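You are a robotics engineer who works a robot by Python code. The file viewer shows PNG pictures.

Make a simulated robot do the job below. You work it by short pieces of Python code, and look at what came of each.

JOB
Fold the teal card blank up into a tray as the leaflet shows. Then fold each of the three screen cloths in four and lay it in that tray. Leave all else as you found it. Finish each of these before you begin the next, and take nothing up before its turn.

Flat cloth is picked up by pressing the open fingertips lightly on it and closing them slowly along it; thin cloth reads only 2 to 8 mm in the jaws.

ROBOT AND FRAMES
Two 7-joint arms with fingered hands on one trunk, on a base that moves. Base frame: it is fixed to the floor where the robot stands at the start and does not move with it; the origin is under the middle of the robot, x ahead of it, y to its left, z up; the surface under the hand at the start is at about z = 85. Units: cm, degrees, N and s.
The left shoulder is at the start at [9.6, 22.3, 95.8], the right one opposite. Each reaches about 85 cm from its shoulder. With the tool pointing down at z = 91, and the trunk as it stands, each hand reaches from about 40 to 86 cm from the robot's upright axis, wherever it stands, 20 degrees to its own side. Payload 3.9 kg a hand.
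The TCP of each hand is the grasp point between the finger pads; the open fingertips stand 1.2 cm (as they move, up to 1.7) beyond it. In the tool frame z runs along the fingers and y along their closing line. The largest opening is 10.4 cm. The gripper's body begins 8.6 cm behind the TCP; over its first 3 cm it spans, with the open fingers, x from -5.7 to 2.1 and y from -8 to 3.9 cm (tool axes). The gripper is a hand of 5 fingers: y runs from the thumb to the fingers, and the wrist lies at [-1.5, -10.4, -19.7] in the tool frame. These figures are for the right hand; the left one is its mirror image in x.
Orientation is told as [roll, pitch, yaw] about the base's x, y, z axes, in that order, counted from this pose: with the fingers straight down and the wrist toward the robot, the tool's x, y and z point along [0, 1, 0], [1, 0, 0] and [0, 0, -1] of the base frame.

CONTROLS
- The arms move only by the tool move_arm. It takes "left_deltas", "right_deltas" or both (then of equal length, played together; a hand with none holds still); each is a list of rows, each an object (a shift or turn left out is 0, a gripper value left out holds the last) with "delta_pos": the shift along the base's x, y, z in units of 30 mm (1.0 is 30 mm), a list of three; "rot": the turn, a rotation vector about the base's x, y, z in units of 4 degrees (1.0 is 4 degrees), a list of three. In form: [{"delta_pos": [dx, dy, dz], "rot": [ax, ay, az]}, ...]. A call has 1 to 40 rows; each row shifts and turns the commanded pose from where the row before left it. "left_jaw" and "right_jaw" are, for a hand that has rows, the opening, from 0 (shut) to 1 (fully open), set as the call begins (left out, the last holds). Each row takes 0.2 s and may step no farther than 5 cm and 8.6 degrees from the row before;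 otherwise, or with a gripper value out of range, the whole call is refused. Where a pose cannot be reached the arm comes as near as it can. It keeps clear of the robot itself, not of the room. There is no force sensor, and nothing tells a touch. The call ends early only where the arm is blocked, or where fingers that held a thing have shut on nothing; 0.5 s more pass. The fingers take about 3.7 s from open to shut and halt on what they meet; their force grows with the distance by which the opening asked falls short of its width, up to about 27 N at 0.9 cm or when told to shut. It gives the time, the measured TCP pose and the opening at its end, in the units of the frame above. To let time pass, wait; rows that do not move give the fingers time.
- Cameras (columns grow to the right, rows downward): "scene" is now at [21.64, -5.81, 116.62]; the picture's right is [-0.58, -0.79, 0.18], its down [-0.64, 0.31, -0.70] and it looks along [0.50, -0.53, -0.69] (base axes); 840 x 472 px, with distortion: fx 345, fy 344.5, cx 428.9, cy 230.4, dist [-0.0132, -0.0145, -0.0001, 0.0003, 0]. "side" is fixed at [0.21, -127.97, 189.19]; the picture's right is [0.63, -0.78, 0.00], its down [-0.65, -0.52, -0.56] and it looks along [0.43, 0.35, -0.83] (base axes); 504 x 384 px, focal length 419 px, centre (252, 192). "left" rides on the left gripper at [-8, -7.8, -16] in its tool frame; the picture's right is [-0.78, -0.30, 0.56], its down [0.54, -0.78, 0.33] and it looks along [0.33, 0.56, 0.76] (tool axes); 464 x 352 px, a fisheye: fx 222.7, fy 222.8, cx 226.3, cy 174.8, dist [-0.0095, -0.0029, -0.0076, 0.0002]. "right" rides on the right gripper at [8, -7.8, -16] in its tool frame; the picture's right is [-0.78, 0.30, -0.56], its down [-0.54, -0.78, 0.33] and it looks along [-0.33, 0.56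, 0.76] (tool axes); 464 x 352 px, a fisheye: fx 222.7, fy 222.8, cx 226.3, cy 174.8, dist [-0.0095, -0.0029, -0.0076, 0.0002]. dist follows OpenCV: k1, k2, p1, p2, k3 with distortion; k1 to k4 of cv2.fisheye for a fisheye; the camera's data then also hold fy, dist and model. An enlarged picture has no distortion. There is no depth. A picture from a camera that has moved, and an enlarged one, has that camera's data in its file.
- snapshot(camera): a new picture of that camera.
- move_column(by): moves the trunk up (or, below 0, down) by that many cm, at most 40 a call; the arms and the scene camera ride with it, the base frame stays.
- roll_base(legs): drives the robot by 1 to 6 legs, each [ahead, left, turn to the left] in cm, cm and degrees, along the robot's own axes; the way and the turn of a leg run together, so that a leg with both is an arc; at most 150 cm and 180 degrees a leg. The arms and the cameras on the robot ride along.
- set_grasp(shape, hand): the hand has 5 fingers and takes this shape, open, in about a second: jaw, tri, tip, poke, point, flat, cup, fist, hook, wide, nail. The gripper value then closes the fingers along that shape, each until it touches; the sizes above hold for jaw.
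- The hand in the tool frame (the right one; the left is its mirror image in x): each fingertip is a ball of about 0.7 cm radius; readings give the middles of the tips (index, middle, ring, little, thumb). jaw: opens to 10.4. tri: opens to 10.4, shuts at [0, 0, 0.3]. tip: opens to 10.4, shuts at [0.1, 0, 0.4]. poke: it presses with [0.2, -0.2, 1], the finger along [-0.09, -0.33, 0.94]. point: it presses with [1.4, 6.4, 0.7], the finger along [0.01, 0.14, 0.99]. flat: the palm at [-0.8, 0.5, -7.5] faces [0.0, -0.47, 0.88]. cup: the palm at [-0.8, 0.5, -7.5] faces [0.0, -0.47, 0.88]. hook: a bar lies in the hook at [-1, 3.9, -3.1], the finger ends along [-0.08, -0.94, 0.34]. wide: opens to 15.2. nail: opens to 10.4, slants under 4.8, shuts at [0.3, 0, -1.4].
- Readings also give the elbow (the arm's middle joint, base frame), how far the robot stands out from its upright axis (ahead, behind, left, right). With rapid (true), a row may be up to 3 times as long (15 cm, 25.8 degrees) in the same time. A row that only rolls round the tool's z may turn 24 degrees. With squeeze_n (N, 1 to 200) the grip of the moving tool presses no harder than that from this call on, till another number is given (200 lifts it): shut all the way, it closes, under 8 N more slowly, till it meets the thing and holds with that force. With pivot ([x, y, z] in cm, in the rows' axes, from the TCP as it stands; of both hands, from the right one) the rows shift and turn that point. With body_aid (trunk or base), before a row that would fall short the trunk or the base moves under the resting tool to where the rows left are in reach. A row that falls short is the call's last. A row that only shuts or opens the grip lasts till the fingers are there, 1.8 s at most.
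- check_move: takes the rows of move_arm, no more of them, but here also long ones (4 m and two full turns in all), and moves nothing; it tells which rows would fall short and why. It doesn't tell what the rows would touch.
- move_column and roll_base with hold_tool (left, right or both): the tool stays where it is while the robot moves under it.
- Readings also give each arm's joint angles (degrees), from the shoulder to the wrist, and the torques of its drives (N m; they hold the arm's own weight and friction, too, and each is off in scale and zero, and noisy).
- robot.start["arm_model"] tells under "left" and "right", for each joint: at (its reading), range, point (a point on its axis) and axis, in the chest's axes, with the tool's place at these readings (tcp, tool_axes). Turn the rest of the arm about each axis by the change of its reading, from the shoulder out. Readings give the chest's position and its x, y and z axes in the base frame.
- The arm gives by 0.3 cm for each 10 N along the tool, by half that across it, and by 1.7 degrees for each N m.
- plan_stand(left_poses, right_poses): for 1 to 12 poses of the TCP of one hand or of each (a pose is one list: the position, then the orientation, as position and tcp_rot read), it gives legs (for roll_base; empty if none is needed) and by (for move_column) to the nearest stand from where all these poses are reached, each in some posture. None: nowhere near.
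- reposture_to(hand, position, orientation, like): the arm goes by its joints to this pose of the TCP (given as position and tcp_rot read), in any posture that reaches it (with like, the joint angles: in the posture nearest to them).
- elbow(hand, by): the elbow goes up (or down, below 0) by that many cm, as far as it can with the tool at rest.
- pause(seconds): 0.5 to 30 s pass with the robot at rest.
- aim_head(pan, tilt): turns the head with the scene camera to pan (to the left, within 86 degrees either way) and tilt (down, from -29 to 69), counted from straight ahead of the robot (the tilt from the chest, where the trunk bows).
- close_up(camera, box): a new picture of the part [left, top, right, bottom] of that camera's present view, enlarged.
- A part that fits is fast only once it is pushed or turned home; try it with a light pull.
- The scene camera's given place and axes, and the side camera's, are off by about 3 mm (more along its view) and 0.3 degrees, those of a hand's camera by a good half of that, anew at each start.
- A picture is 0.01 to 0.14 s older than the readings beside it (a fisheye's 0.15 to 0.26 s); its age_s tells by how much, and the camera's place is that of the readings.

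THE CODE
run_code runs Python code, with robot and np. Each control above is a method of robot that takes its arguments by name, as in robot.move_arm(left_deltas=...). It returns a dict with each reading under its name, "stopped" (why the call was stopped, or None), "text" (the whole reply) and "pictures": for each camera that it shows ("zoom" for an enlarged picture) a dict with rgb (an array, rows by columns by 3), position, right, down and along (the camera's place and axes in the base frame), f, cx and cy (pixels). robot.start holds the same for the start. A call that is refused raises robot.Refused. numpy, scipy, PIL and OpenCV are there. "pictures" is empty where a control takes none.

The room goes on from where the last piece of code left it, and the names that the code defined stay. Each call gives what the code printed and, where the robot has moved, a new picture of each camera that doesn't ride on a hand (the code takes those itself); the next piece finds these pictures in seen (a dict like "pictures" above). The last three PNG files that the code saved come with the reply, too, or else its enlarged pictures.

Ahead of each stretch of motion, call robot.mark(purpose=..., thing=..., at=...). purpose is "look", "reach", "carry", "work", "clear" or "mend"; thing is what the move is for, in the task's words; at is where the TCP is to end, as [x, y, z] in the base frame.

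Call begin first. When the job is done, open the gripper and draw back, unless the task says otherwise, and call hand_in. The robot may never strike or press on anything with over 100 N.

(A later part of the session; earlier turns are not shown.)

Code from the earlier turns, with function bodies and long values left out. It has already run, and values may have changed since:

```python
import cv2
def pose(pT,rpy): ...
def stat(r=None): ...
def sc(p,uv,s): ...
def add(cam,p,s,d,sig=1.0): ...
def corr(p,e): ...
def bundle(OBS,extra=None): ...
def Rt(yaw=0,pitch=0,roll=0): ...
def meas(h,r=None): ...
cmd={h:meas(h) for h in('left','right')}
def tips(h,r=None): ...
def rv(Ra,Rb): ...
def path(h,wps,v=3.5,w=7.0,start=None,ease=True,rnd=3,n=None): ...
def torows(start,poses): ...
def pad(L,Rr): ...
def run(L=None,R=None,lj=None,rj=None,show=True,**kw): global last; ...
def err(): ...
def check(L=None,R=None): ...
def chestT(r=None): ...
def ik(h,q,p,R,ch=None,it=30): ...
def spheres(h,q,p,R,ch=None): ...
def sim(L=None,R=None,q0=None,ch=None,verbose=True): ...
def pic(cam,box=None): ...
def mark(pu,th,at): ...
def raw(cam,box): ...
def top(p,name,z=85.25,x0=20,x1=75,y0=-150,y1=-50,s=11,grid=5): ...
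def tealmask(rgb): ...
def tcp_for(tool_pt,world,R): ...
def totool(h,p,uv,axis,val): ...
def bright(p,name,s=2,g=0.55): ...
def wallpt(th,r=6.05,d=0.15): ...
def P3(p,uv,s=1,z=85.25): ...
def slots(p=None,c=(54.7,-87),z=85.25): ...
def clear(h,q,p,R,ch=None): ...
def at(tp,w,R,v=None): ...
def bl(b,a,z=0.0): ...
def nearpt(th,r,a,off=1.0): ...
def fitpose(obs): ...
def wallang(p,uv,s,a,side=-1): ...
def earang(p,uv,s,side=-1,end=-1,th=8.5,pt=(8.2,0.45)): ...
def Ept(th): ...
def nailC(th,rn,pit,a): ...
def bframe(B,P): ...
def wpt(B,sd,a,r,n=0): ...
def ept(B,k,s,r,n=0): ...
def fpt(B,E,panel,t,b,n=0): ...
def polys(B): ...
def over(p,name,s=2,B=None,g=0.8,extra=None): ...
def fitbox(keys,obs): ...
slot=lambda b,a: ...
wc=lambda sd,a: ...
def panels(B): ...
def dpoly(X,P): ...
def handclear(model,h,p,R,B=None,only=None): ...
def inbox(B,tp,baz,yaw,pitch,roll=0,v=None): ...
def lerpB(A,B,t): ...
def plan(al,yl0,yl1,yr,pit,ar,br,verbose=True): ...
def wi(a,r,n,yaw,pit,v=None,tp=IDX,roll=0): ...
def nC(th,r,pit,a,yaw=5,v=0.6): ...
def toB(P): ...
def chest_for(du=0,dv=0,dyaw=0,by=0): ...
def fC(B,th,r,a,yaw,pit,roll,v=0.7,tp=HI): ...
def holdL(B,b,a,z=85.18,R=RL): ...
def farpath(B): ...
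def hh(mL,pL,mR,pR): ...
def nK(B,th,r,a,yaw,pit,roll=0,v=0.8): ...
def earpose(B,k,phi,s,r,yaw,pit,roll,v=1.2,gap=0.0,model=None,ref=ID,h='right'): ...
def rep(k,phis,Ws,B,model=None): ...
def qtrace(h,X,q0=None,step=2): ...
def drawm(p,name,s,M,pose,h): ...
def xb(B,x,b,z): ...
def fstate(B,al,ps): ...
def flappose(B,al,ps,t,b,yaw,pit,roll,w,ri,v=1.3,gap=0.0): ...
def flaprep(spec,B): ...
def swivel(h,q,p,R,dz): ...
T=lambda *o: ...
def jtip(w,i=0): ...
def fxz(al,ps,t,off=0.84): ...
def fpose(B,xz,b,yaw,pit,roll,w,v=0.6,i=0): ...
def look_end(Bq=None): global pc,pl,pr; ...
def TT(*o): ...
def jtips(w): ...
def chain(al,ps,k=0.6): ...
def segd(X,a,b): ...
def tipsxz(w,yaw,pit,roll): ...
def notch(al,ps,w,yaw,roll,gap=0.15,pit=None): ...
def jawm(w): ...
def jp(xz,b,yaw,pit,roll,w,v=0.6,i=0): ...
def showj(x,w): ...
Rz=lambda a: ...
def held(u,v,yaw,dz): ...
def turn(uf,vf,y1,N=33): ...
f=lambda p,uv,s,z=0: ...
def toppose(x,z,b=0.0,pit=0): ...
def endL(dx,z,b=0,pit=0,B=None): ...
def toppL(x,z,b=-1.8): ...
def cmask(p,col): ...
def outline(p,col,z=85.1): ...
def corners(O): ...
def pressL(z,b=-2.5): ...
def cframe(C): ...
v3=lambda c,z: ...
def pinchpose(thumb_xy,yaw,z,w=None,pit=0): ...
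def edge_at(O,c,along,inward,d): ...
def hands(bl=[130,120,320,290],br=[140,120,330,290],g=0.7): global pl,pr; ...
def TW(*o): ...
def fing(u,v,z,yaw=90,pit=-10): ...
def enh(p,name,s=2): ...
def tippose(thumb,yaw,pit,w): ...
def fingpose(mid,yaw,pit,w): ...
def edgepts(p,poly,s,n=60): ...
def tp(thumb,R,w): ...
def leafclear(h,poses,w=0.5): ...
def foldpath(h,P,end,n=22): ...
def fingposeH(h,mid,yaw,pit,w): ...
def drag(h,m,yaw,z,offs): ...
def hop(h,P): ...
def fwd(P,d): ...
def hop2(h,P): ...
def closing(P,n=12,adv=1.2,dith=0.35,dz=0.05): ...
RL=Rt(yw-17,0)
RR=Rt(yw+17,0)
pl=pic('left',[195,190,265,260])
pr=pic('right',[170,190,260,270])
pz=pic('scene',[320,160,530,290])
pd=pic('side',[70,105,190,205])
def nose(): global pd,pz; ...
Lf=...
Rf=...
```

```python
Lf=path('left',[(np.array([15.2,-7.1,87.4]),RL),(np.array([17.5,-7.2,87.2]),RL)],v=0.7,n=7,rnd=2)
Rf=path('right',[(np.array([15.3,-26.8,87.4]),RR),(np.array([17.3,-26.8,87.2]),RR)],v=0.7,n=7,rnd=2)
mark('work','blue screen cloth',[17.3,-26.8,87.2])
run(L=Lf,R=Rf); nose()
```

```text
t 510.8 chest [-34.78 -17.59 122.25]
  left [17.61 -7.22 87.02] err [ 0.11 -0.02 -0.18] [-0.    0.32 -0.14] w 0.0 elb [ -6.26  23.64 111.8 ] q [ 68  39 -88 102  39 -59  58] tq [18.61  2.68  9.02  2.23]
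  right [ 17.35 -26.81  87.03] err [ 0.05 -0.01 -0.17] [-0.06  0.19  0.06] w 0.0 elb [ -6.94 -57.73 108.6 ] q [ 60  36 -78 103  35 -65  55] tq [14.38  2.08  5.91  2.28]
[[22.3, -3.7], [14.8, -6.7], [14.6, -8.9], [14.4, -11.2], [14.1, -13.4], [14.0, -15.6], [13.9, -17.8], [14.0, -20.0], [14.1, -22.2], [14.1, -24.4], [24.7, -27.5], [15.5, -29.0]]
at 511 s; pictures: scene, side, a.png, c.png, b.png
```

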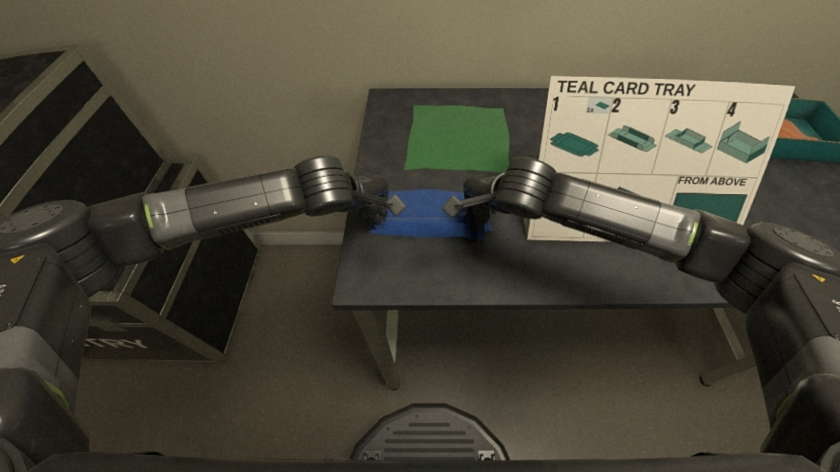

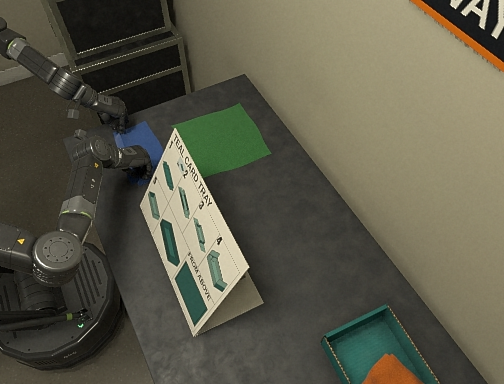

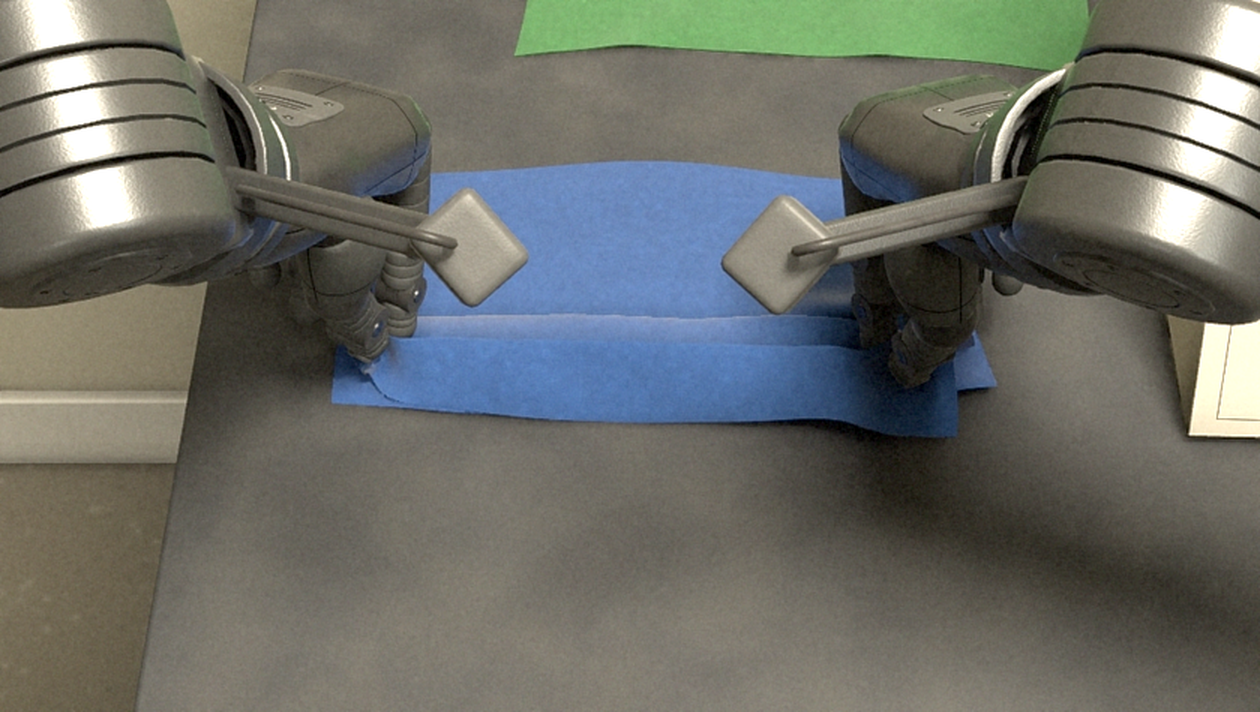

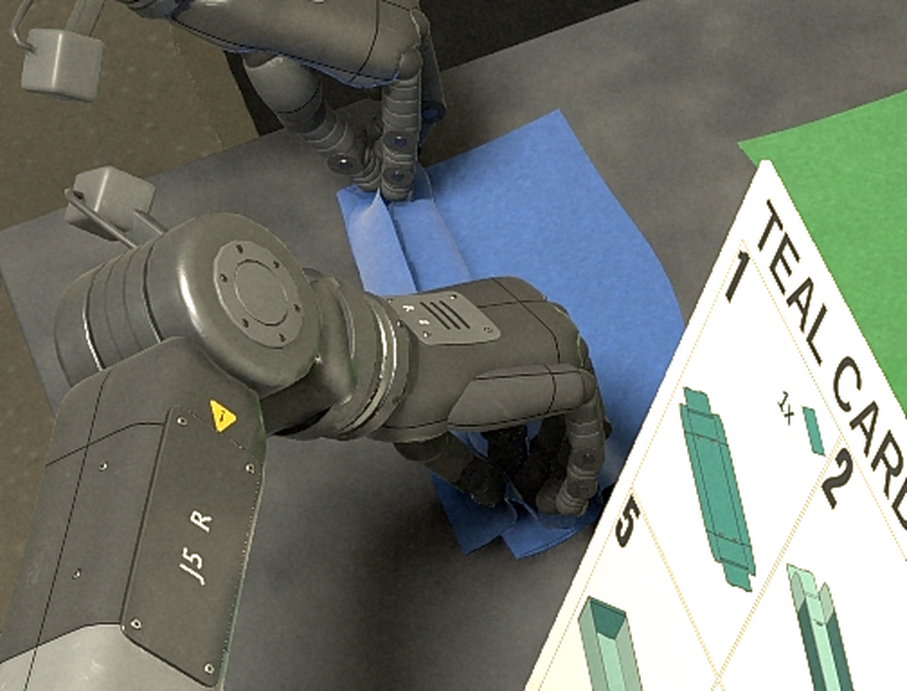

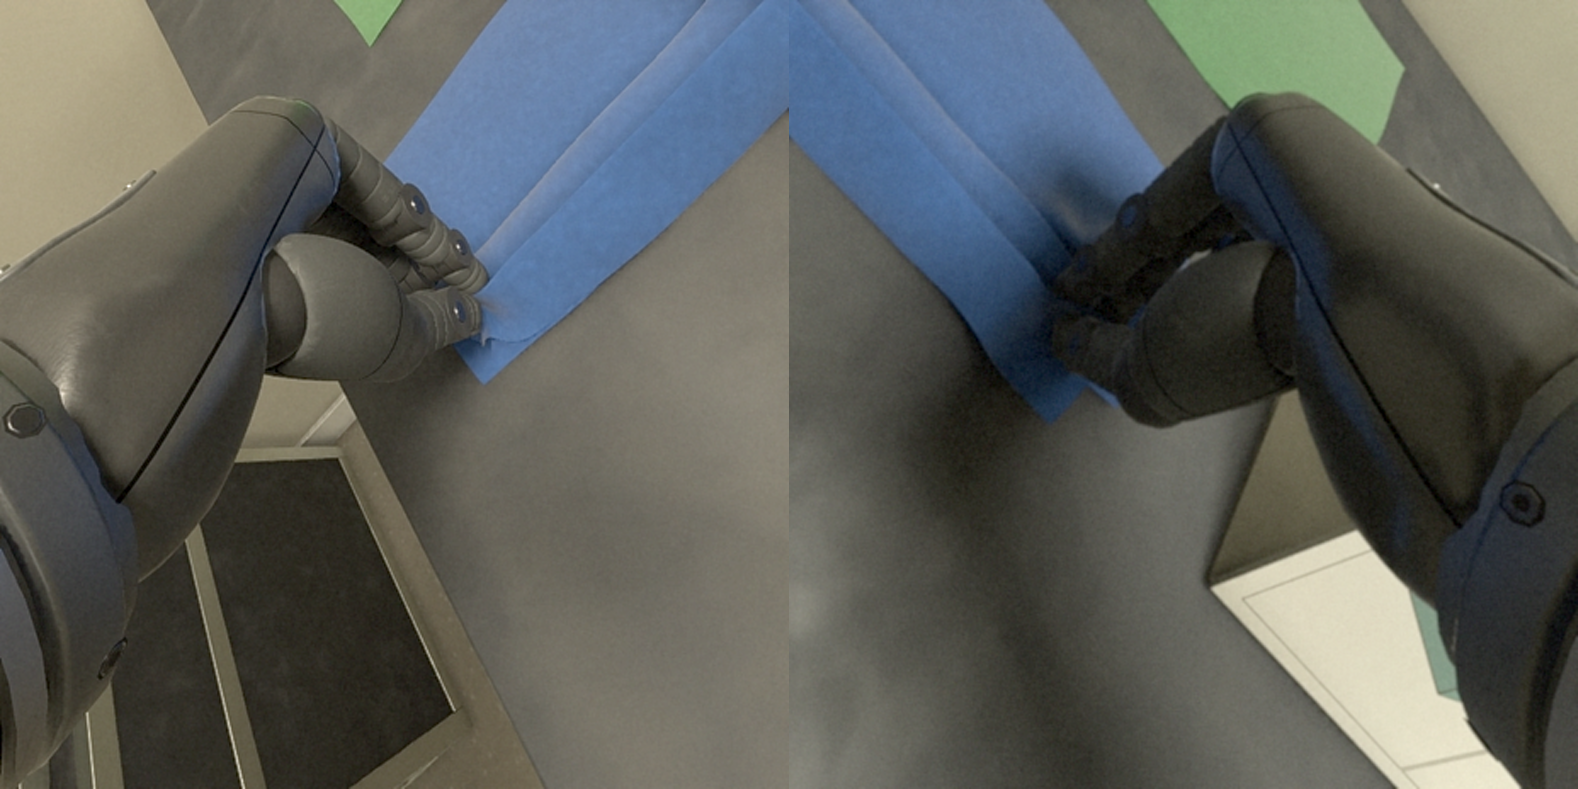

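```python
Lf=path('left',[(np.array([18.2,-7.2,88.7]),RL),(np.array([20.0,-7.3,88.7]),RL),(np.array([21.3,-7.3,87.9]),RL)],v=0.7,n=8,rnd=2)
Rf=path('right',[(np.array([18.0,-26.9,88.7]),RR),(np.array([20.0,-27.0,88.7]),RR),(np.array([21.5,-27.0,87.9]),RR)],v=0.7,n=8,rnd=2)
print(leafclear('right',Rf))
run(L=Lf,R=Rf); nose()
```

```text
(3.8, 7, 'palm')
t 512.8 chest [-34.7  -17.59 122.24]
  left [21.49 -7.34 87.76] err [ 0.19 -0.04 -0.14] [-0.01  0.32 -0.04] w 0.0 elb [ -4.83  22.07 112.6 ] q [ 70  35 -88  94  44 -56  53] tq [19.58  1.7   9.25  3.1 ]
  right [ 21.62 -26.99  87.72] err [ 0.12  0.01 -0.18] [-0.06  0.19  0.06] w 0.0 elb [ -5.41 -56.21 109.6 ] q [ 64  33 -78  94  40 -62  50] tq [15.13  2.28  5.98  2.19]
[[27.6, -3.1], [16.3, -6.6], [16.3, -8.8], [16.3, -11.1], [16.3, -13.3], [16.4, -15.6], [16.6, -17.8], [16.6, -20.1], [16.5, -22.3], [16.2, -24.5], [17.1, -26.9], [15.8, -29.0]]
at 513 s; pictures: scene, side, a.png, c.png, b.png
```

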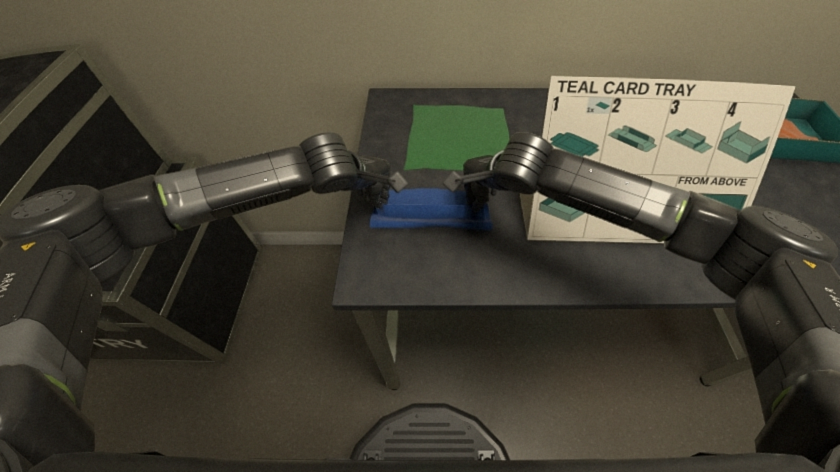

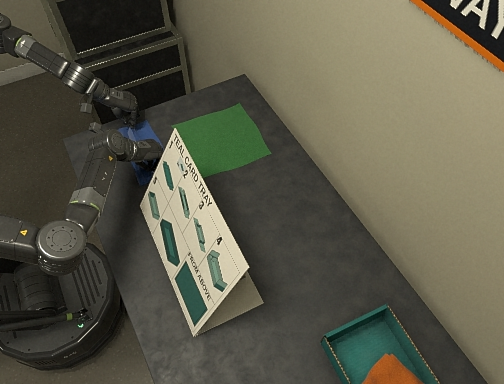

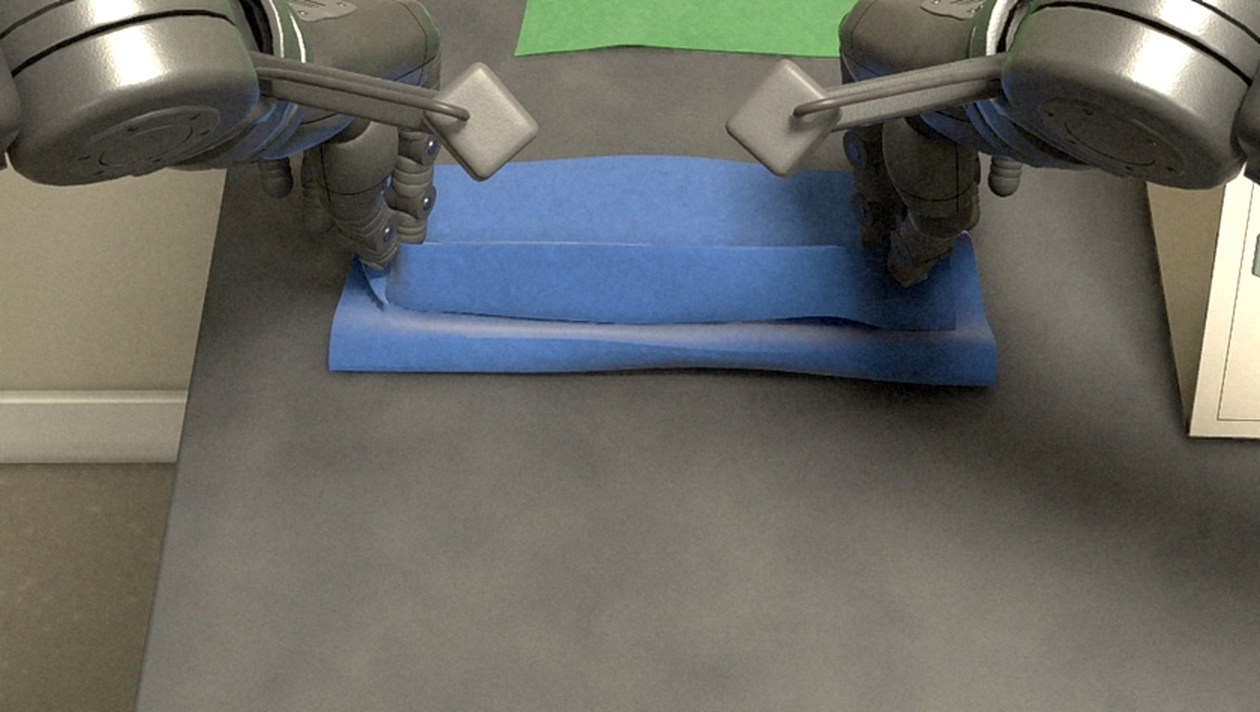

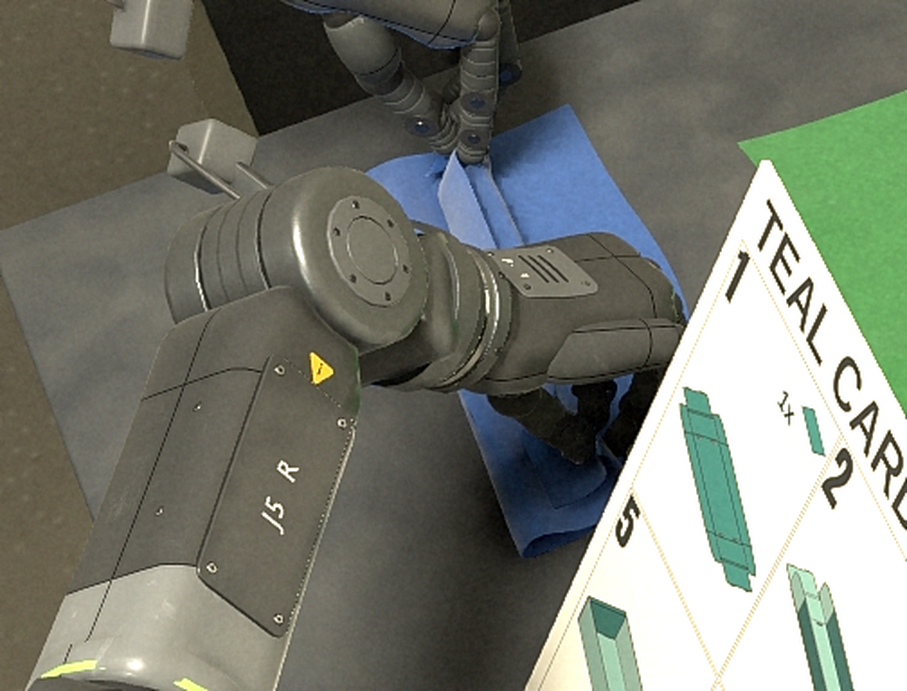

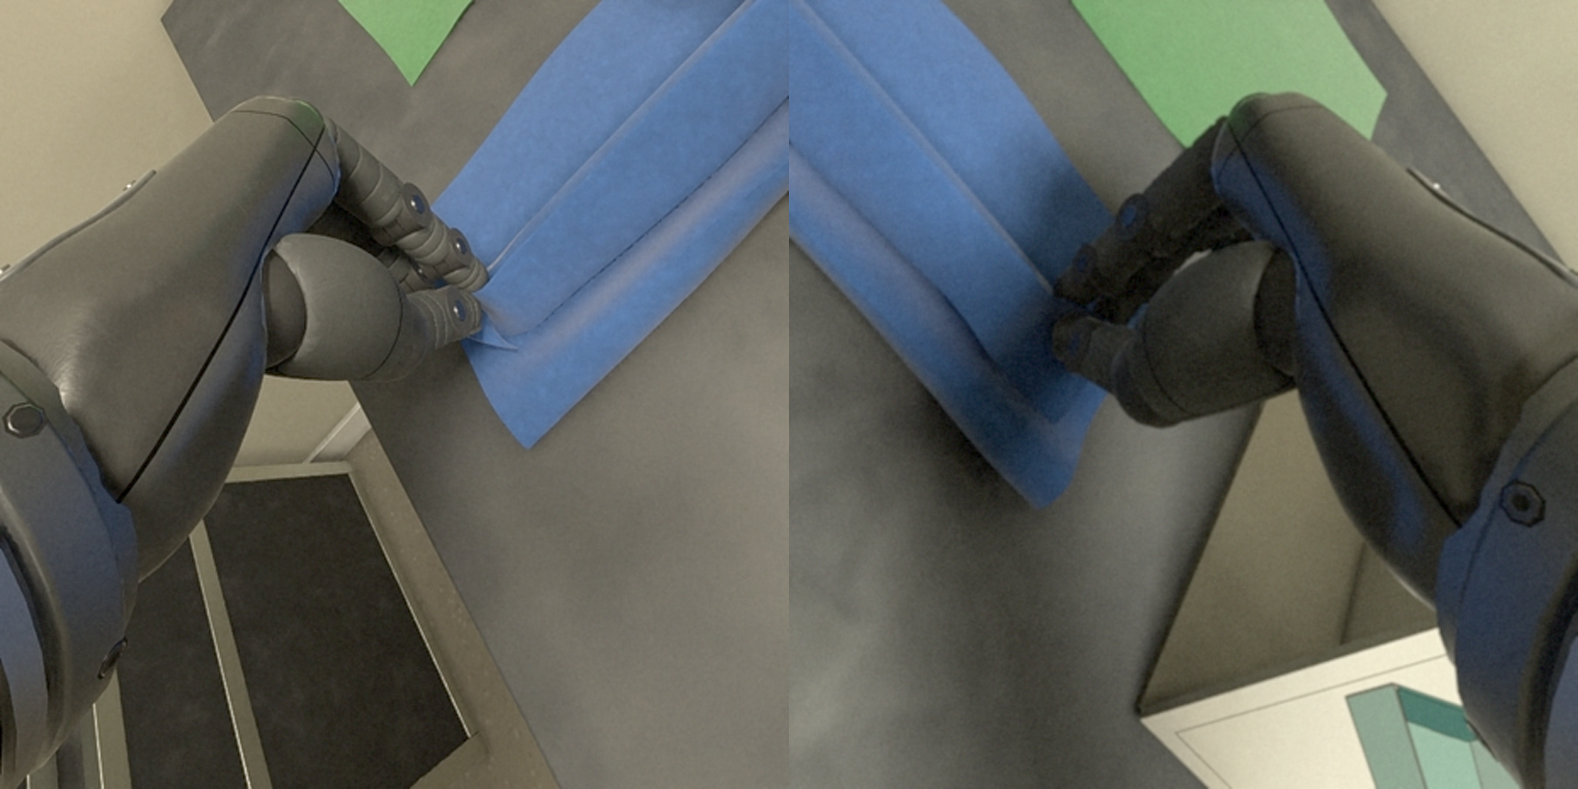

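```python
pL=cmd['left'][0]; pR=cmd['right'][0]
mark('clear','blue screen cloth',pR+[0,1,7])
run(L=path('left',[(pL+[0.5,0,0],RL)],n=4,rnd=1),R=path('right',[(pR+[0.5,0,0],RR)],n=4,rnd=1),lj=0.3,rj=0.3,show=False)
Lf=path('left',[(pL+[2.0,0,2.5],RL),(pL+[1.5,0.5,7],RL)],v=1.2,rnd=2); Rf=path('right',[(pR+[2.0,0,2.5],RR),(pR+[0.5,0.3,7],RR)],v=1.2,rnd=2,n=len(Lf))
print(leafclear('right',Rf,3)); sim(L=Lf,R=Rf)
run(L=Lf,R=Rf); nose()
```

```text
(3.6, 0, 'palm')
8 rows {'left -ikerr': (-0.0, 7, ''), 'left elbowbend': (92.0, 2, ''), 'left limit': (48.4, 7, 4), 'left leaflet': (23.6, 1, 'cam'), 'left wall': (42.0, 3, 'palm'), 'left table': (10.2, 0, 'palm'), 'right -ikerr': (-0.0, 7, ''), 'right elbowbend': (91.5, 2, ''), 'right limit': (46.7, 7, 6), 'right leaflet': (3.9, 0, 'palm'), 'right wall': (42.0, 2, 'palm'), 'right table': (10.2, 0, 'palm'), 'arms': (2.8, 0, ('cam', 'cam'))}
   left end q [ 77  36 -85  96  52 -62  49] elbow [ -3.93  22.67 115.9 ]
   right end q [ 70  34 -75  97  47 -68  48] elbow [ -4.21 -56.39 112.77]
t 516.8 chest [-34.71 -17.59 122.28]
  left [22.92 -6.78 94.69] err [ 0.12  0.02 -0.21] [-0.    0.32 -0.14] w 3.04 elb [ -4.17  22.57 116.1 ] q [ 77  36 -85  95  52 -61  48] tq [20.07  1.24  9.66  3.  ]
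  right [ 22.08 -26.78  94.77] err [ 0.08 -0.08 -0.13] [-0.06  0.19  0.16] w 3.18 elb [ -4.35 -56.41 112.5 ] q [ 69  34 -74  97  46 -69  47] tq [16.07  0.7   6.43  1.85]
[[16.3, -6.6], [16.3, -8.8], [16.3, -11.1], [16.3, -13.3], [16.5, -15.6], [16.7, -17.8], [16.7, -20.1], [16.5, -22.3], [16.2, -24.6], [15.8, -26.8], [15.5, -29.0]]
at 517 s; pictures: scene, side, a.png, c.png, b.png
```

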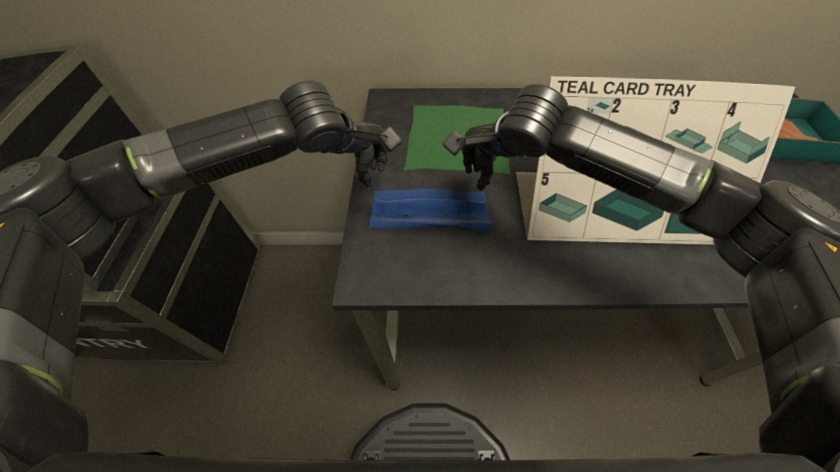

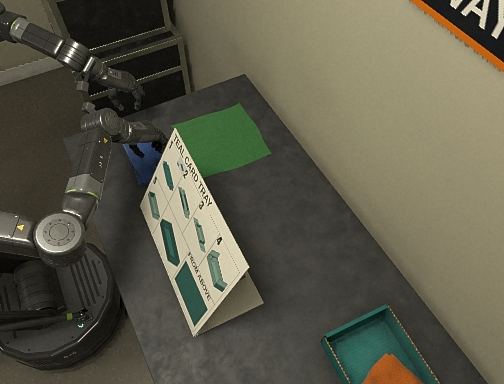

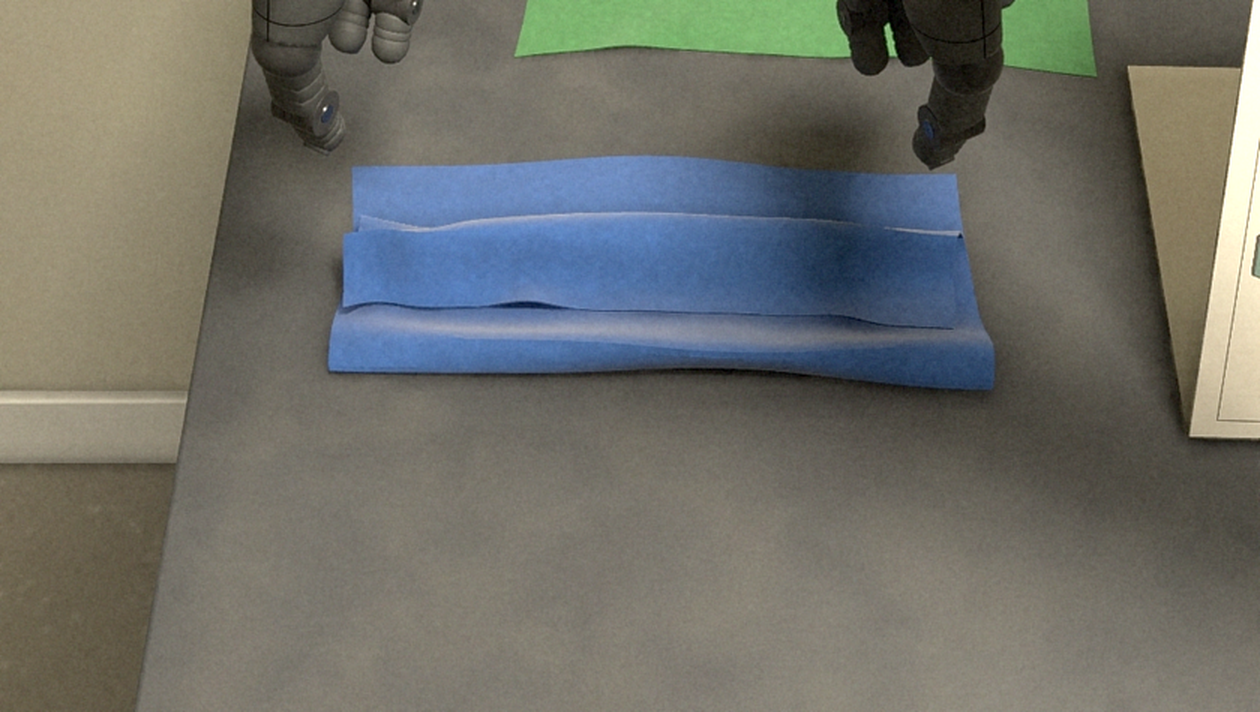

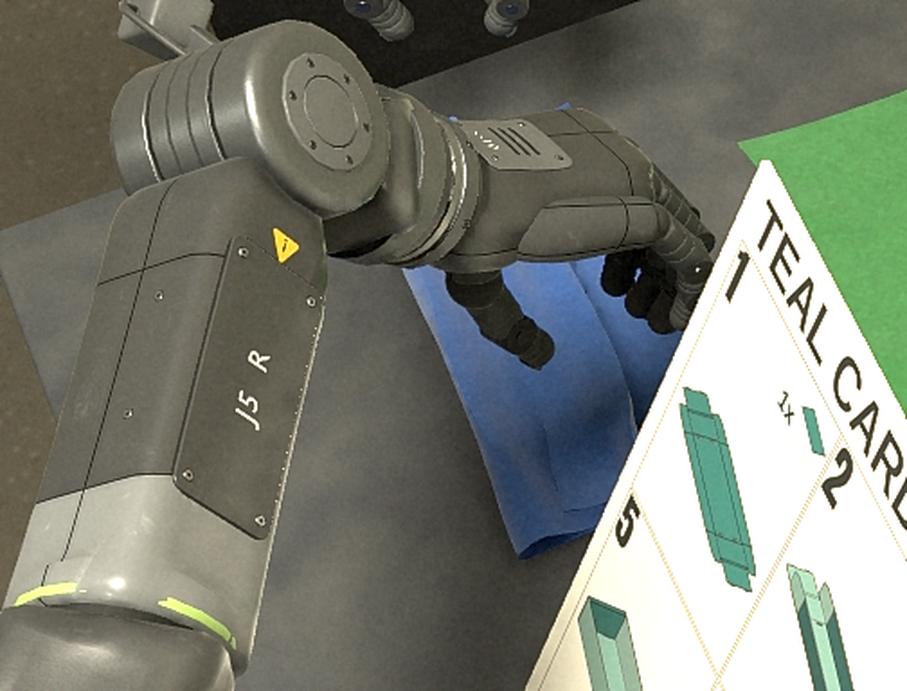

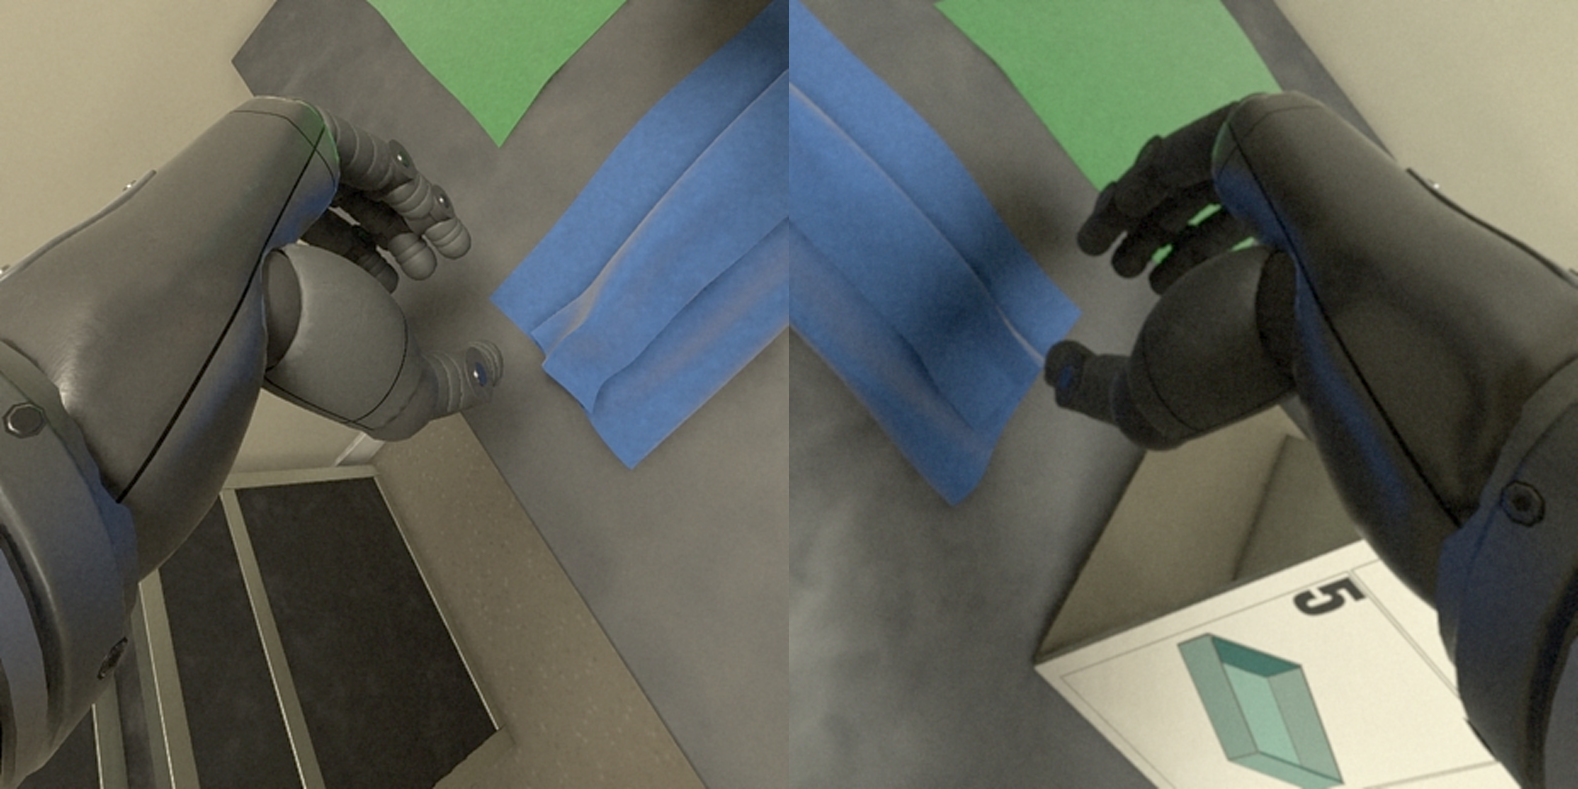

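```python
pl=pic('left',[240,190,340,290]); bright(pl,'a.png',2,0.9)
pr=pic('right',[130,190,240,300]); bright(pr,'b.png',2,0.55)
pz=pic('scene',[360,175,500,240]); bright(pz,'c.png',1.7,0.8)
```

```text
at 517 s; pictures: a.png, b.png, c.png
```

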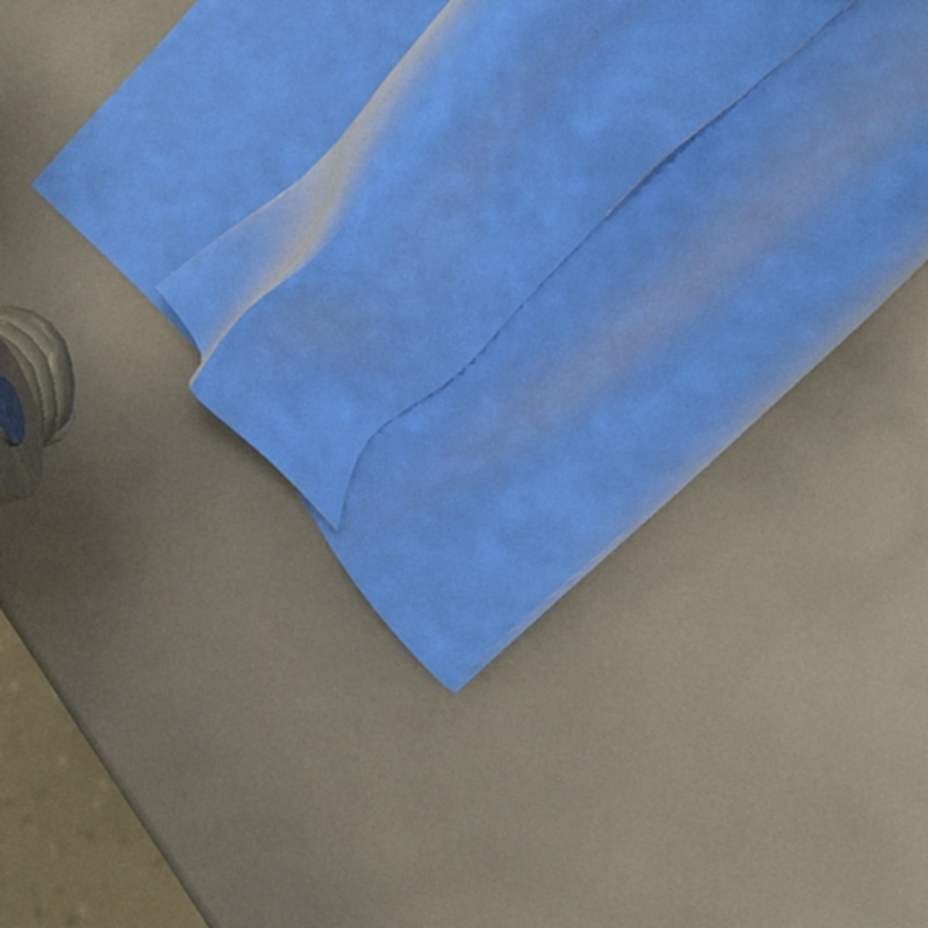

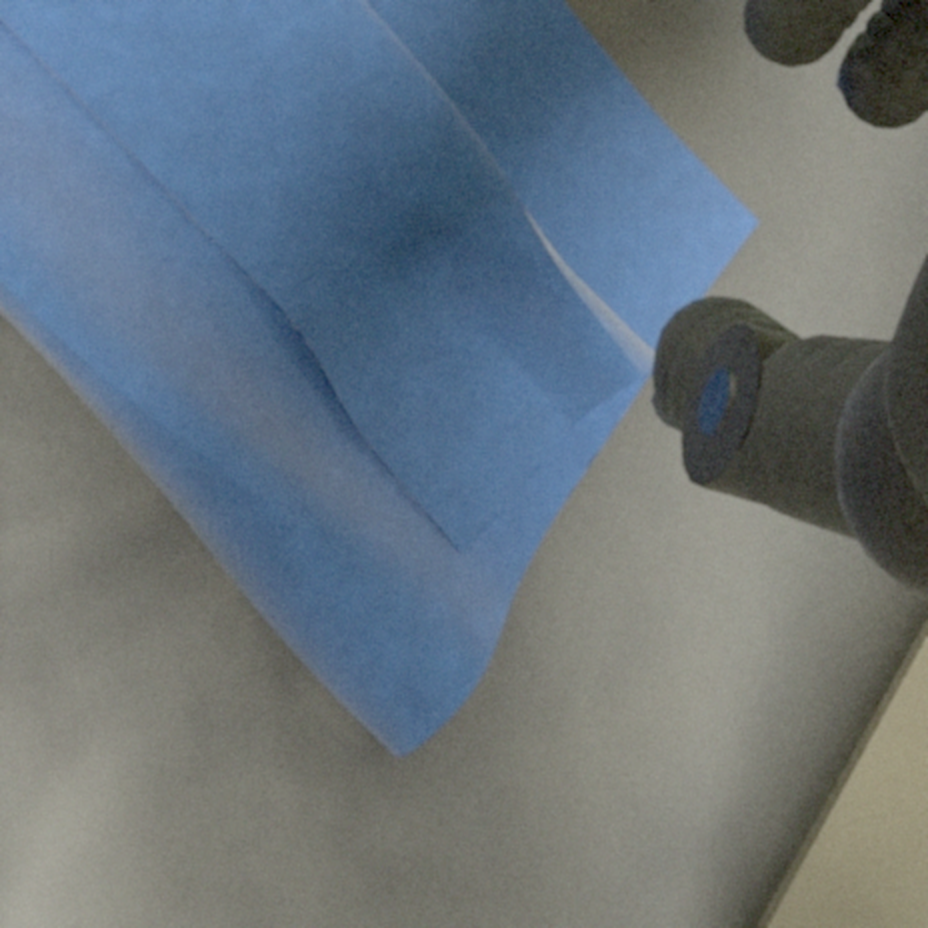

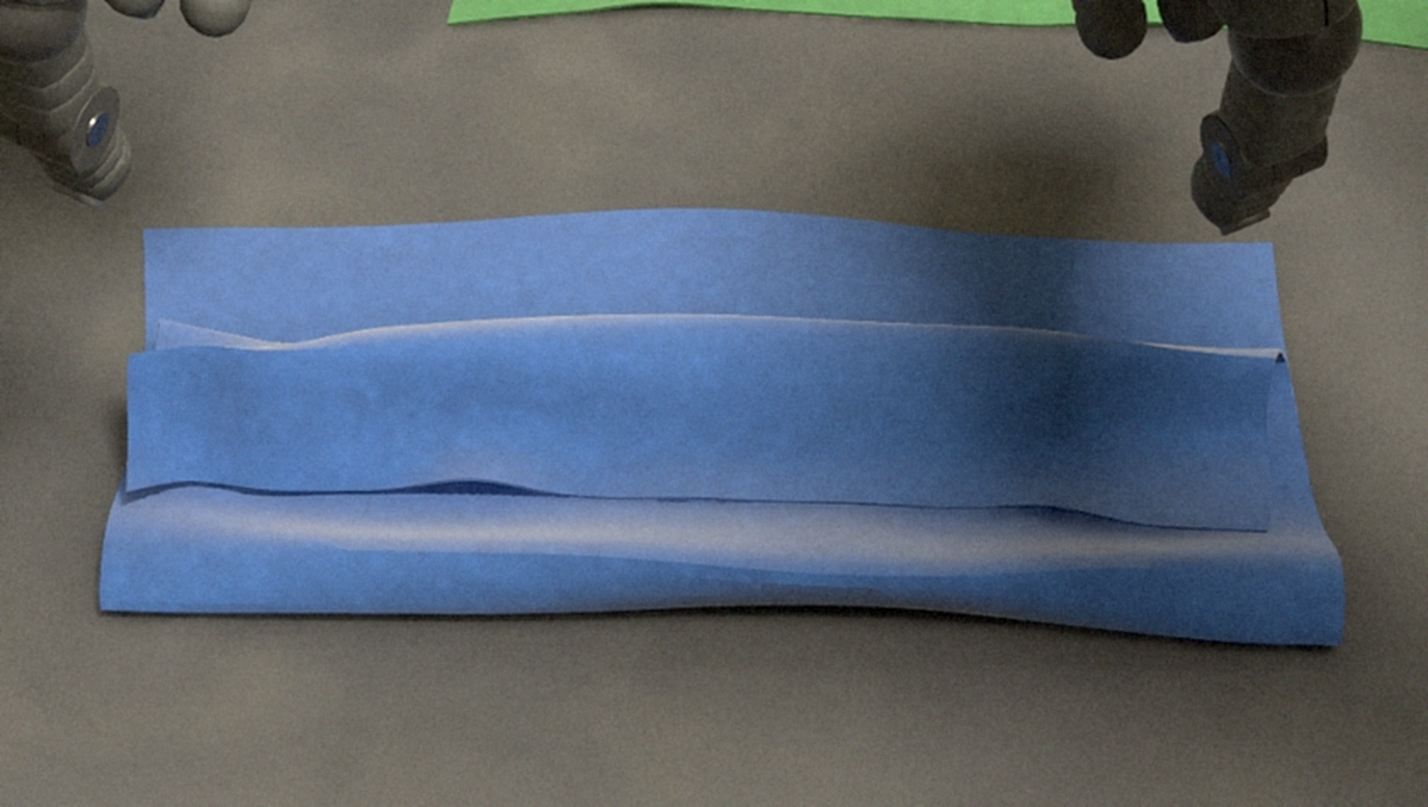

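```python
for nm,a,b in (('Lcorner',(125,492),(335,528)),('Lcrease1',(128,354),(190,384)),('Lcrease2',(159,320),(157,288)),('FL',(144,229),(33,187)),('Lnose',(101,610),(456,692)),('Lbump',(190,481),(372,437))):
    print(nm,TW((pz,a,1.7),(pl,b,2)))
for nm,a,b in (('Rcorner',(1266,529),(460,551)),('Rcrease',(1282,350),(648,370)),('FR',(1272,243),(758,220)),('Rnose',(1338,645),(402,757)),('Rbump',(1050,506),(290,322))):
    print(nm,TW((pz,a,1.7),(pr,b,2)))
print(P3(pz,(465,480),1.7,86.2))
```

```text
Lcorner (array([19.27, -5.61, 85.91]), array([0.03, 0.03]))
Lcrease1 (array([21.82, -5.63, 87.25]), array([0.01, 0.01]))
Lcrease2 (array([23.74, -5.93, 86.09]), array([0.03, 0.03]))
FL (array([27.16, -5.17, 85.19]), array([0.04, 0.04]))
Lnose (array([16.77, -5.27, 85.23]), array([0.03, 0.03]))
Lbump (array([19.94, -6.83, 85.41]), array([0.03, 0.03]))
Rcorner (array([ 18.43, -28.97,  85.69]), array([0., 0.]))
Rcrease (array([ 22.46, -29.51,  86.51]), array([0.07, 0.07]))
FR (array([ 26.89, -29.98,  84.95]), array([0., 0.]))
Rnose (array([ 15.82, -30.28,  85.31]), array([0.06, 0.06]))
Rbump (array([ 19.19, -24.55,  85.47]), array([0.08, 0.08]))
[ 19.33 -12.63  86.2 ]
at 517 s; pictures: none, as the robot has not moved
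```

```python
WS=6.0
def tph(h,thumb,R,w): return (np.array(thumb,float)-R@(jtips(w)[4]*np.array([1 if h=='right' else -1,1,1])),R)
RLs=Rt(-17,24); RRs=Rt(17,24)
sL=tph('left',(17.7,-7.4,86.28),RLs,WS); sR=tph('right',(17.0,-27.2,86.17),RRs,WS)
La=path('left',[(sL[0]+[0,0,2.2],RLs,1.4),(sL[0],RLs,0.6)],rnd=2,n=9); Ra=path('right',[(sR[0]+[0,0,2.2],RRs,1.4),(sR[0],RRs,0.6)],rnd=2,n=9)
def sweep(h,S):
    p=S[0]; return path(h,[(p+[3.6,0,0],S[1]),(p+[6.5,0,1.0],S[1]),(p+[9.0,0,0.7],S[1]),(p+[11.5,0,0.4],S[1])],start=S,v=0.8,rnd=2)
Ls=sweep('left',sL); Rs_=sweep('right',sR)
sim(L=La+Ls,R=Ra+Rs_); print(leafclear('right',Ra+Rs_,WS)); check(L=La+Ls,R=Ra+Rs_)
```

```text
25 rows {'left -ikerr': (-0.0, 24, ''), 'left elbowbend': (78.5, 24, ''), 'left limit': (36.2, 4, 4), 'left leaflet': (22.1, 24, 'cam'), 'left wall': (36.5, 24, 'palm'), 'left table': (8.7, 12, 'palm'), 'right -ikerr': (-0.0, 24, ''), 'right elbowbend': (80.2, 24, ''), 'right limit': (35.0, 4, 4), 'right leaflet': (1.3, 24, 'flange'), 'right wall': (37.2, 24, 'palm'), 'right table': (8.6, 12, 'palm'), 'arms': (3.3, 0, ('cam', 'cam'))}
   left end q [ 65  30 -86  78  13 -35  69] elbow [ -4.22  19.52 109.69]
   right end q [ 59  30 -77  80  13 -37  62] elbow [ -5.51 -54.23 107.3 ]
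(1.3, 24, 'flange')
every row is in reach
left fingertips at the last pose, as now bent (base frame): [[60.3, -44.6, 88.9], [61.4, -43.3, 88.9], [62.3, -41.9, 89.2], [63.0, -40.5, 90.5], [57.3, -41.4, 87.1]]
right fingertips at the last pose, as now bent (base frame): [[53.5, -58.5, 88.9], [53.3, -60.2, 88.9], [53.0, -61.8, 89.1], [52.5, -63.4, 90.5], [49.1, -58.7, 87.0]]
at 517 s; pictures: scene, side
```

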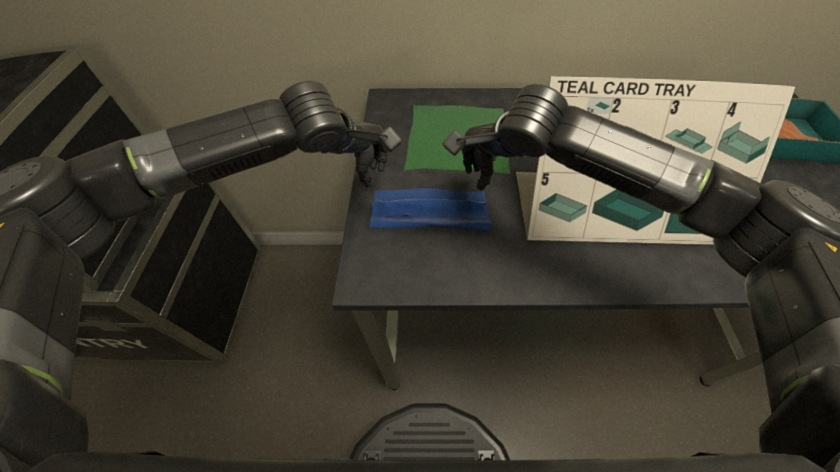

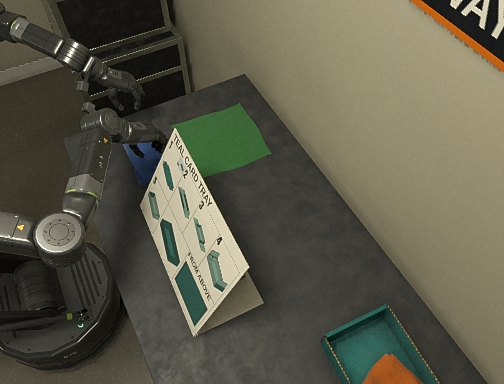

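```python
sL=tph('left',(17.8,-6.8,86.28),RLs,WS); sR=tph('right',(17.2,-25.7,86.17),RRs,WS)
La=path('left',[(sL[0]+[0,0,2.2],RLs,1.4),(sL[0],RLs,0.6)],rnd=2,n=9); Ra=path('right',[(sR[0]+[0,0,2.2],RRs,1.4),(sR[0],RRs,0.6)],rnd=2,n=9)
sim(L=La,R=Ra)
mark('mend','blue screen cloth',sR[0]+[10,0,0])
run(L=La,R=Ra,lj=WS/10.4,rj=WS/10.4)
print(tips('left')[4],tips('right')[4])
hands([150,170,290,310],[170,170,310,310],0.7)
pz=pic('scene',[360,175,500,250]); bright(pz,'c.png',1.7,0.8)
```

```text
9 rows {'left -ikerr': (-0.0, 8, ''), 'left elbowbend': (98.1, 0, ''), 'left limit': (36.2, 4, 4), 'left leaflet': (25.6, 0, 'cam'), 'left wall': (43.1, 0, 'palm'), 'left table': (8.7, 8, 'palm'), 'right -ikerr': (-0.0, 8, ''), 'right elbowbend': (99.5, 0, ''), 'right limit': (36.1, 4, 4), 'right leaflet': (4.4, 0, 'palm'), 'right wall': (43.9, 0, 'palm'), 'right table': (8.6, 8, 'palm'), 'arms': (3.2, 0, ('cam', 'cam'))}
   left end q [ 57  41 -84 106   1 -49  77] elbow [ -9.3   25.08 107.77]
   right end q [ 49  37 -76 106   0 -52  70] elbow [-10.03 -58.02 104.75]
t 519.0 chest [-34.8  -17.57 122.23]
  left [21.08 -7.69 87.89] err [ 0.09  0.05 -0.22] [-0.03  0.22  0.02] w 6.1 elb [ -9.63  24.92 107.69] q [ 56  42 -84 105   1 -49  76] tq [17.06  1.91  9.07  4.81]
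  right [ 20.42 -24.78  87.85] err [ 0.03 -0.03 -0.15] [0.15 0.15 0.04] w 5.78 elb [-10.05 -58.08 104.6 ] q [ 50  37 -76 106   0 -52  70] tq [13.1   1.88  5.75  3.53]
[17.82 -6.76 86.13] [ 17.25 -25.69  85.93]
at 519 s; pictures: scene, side, b.png, c.png
```

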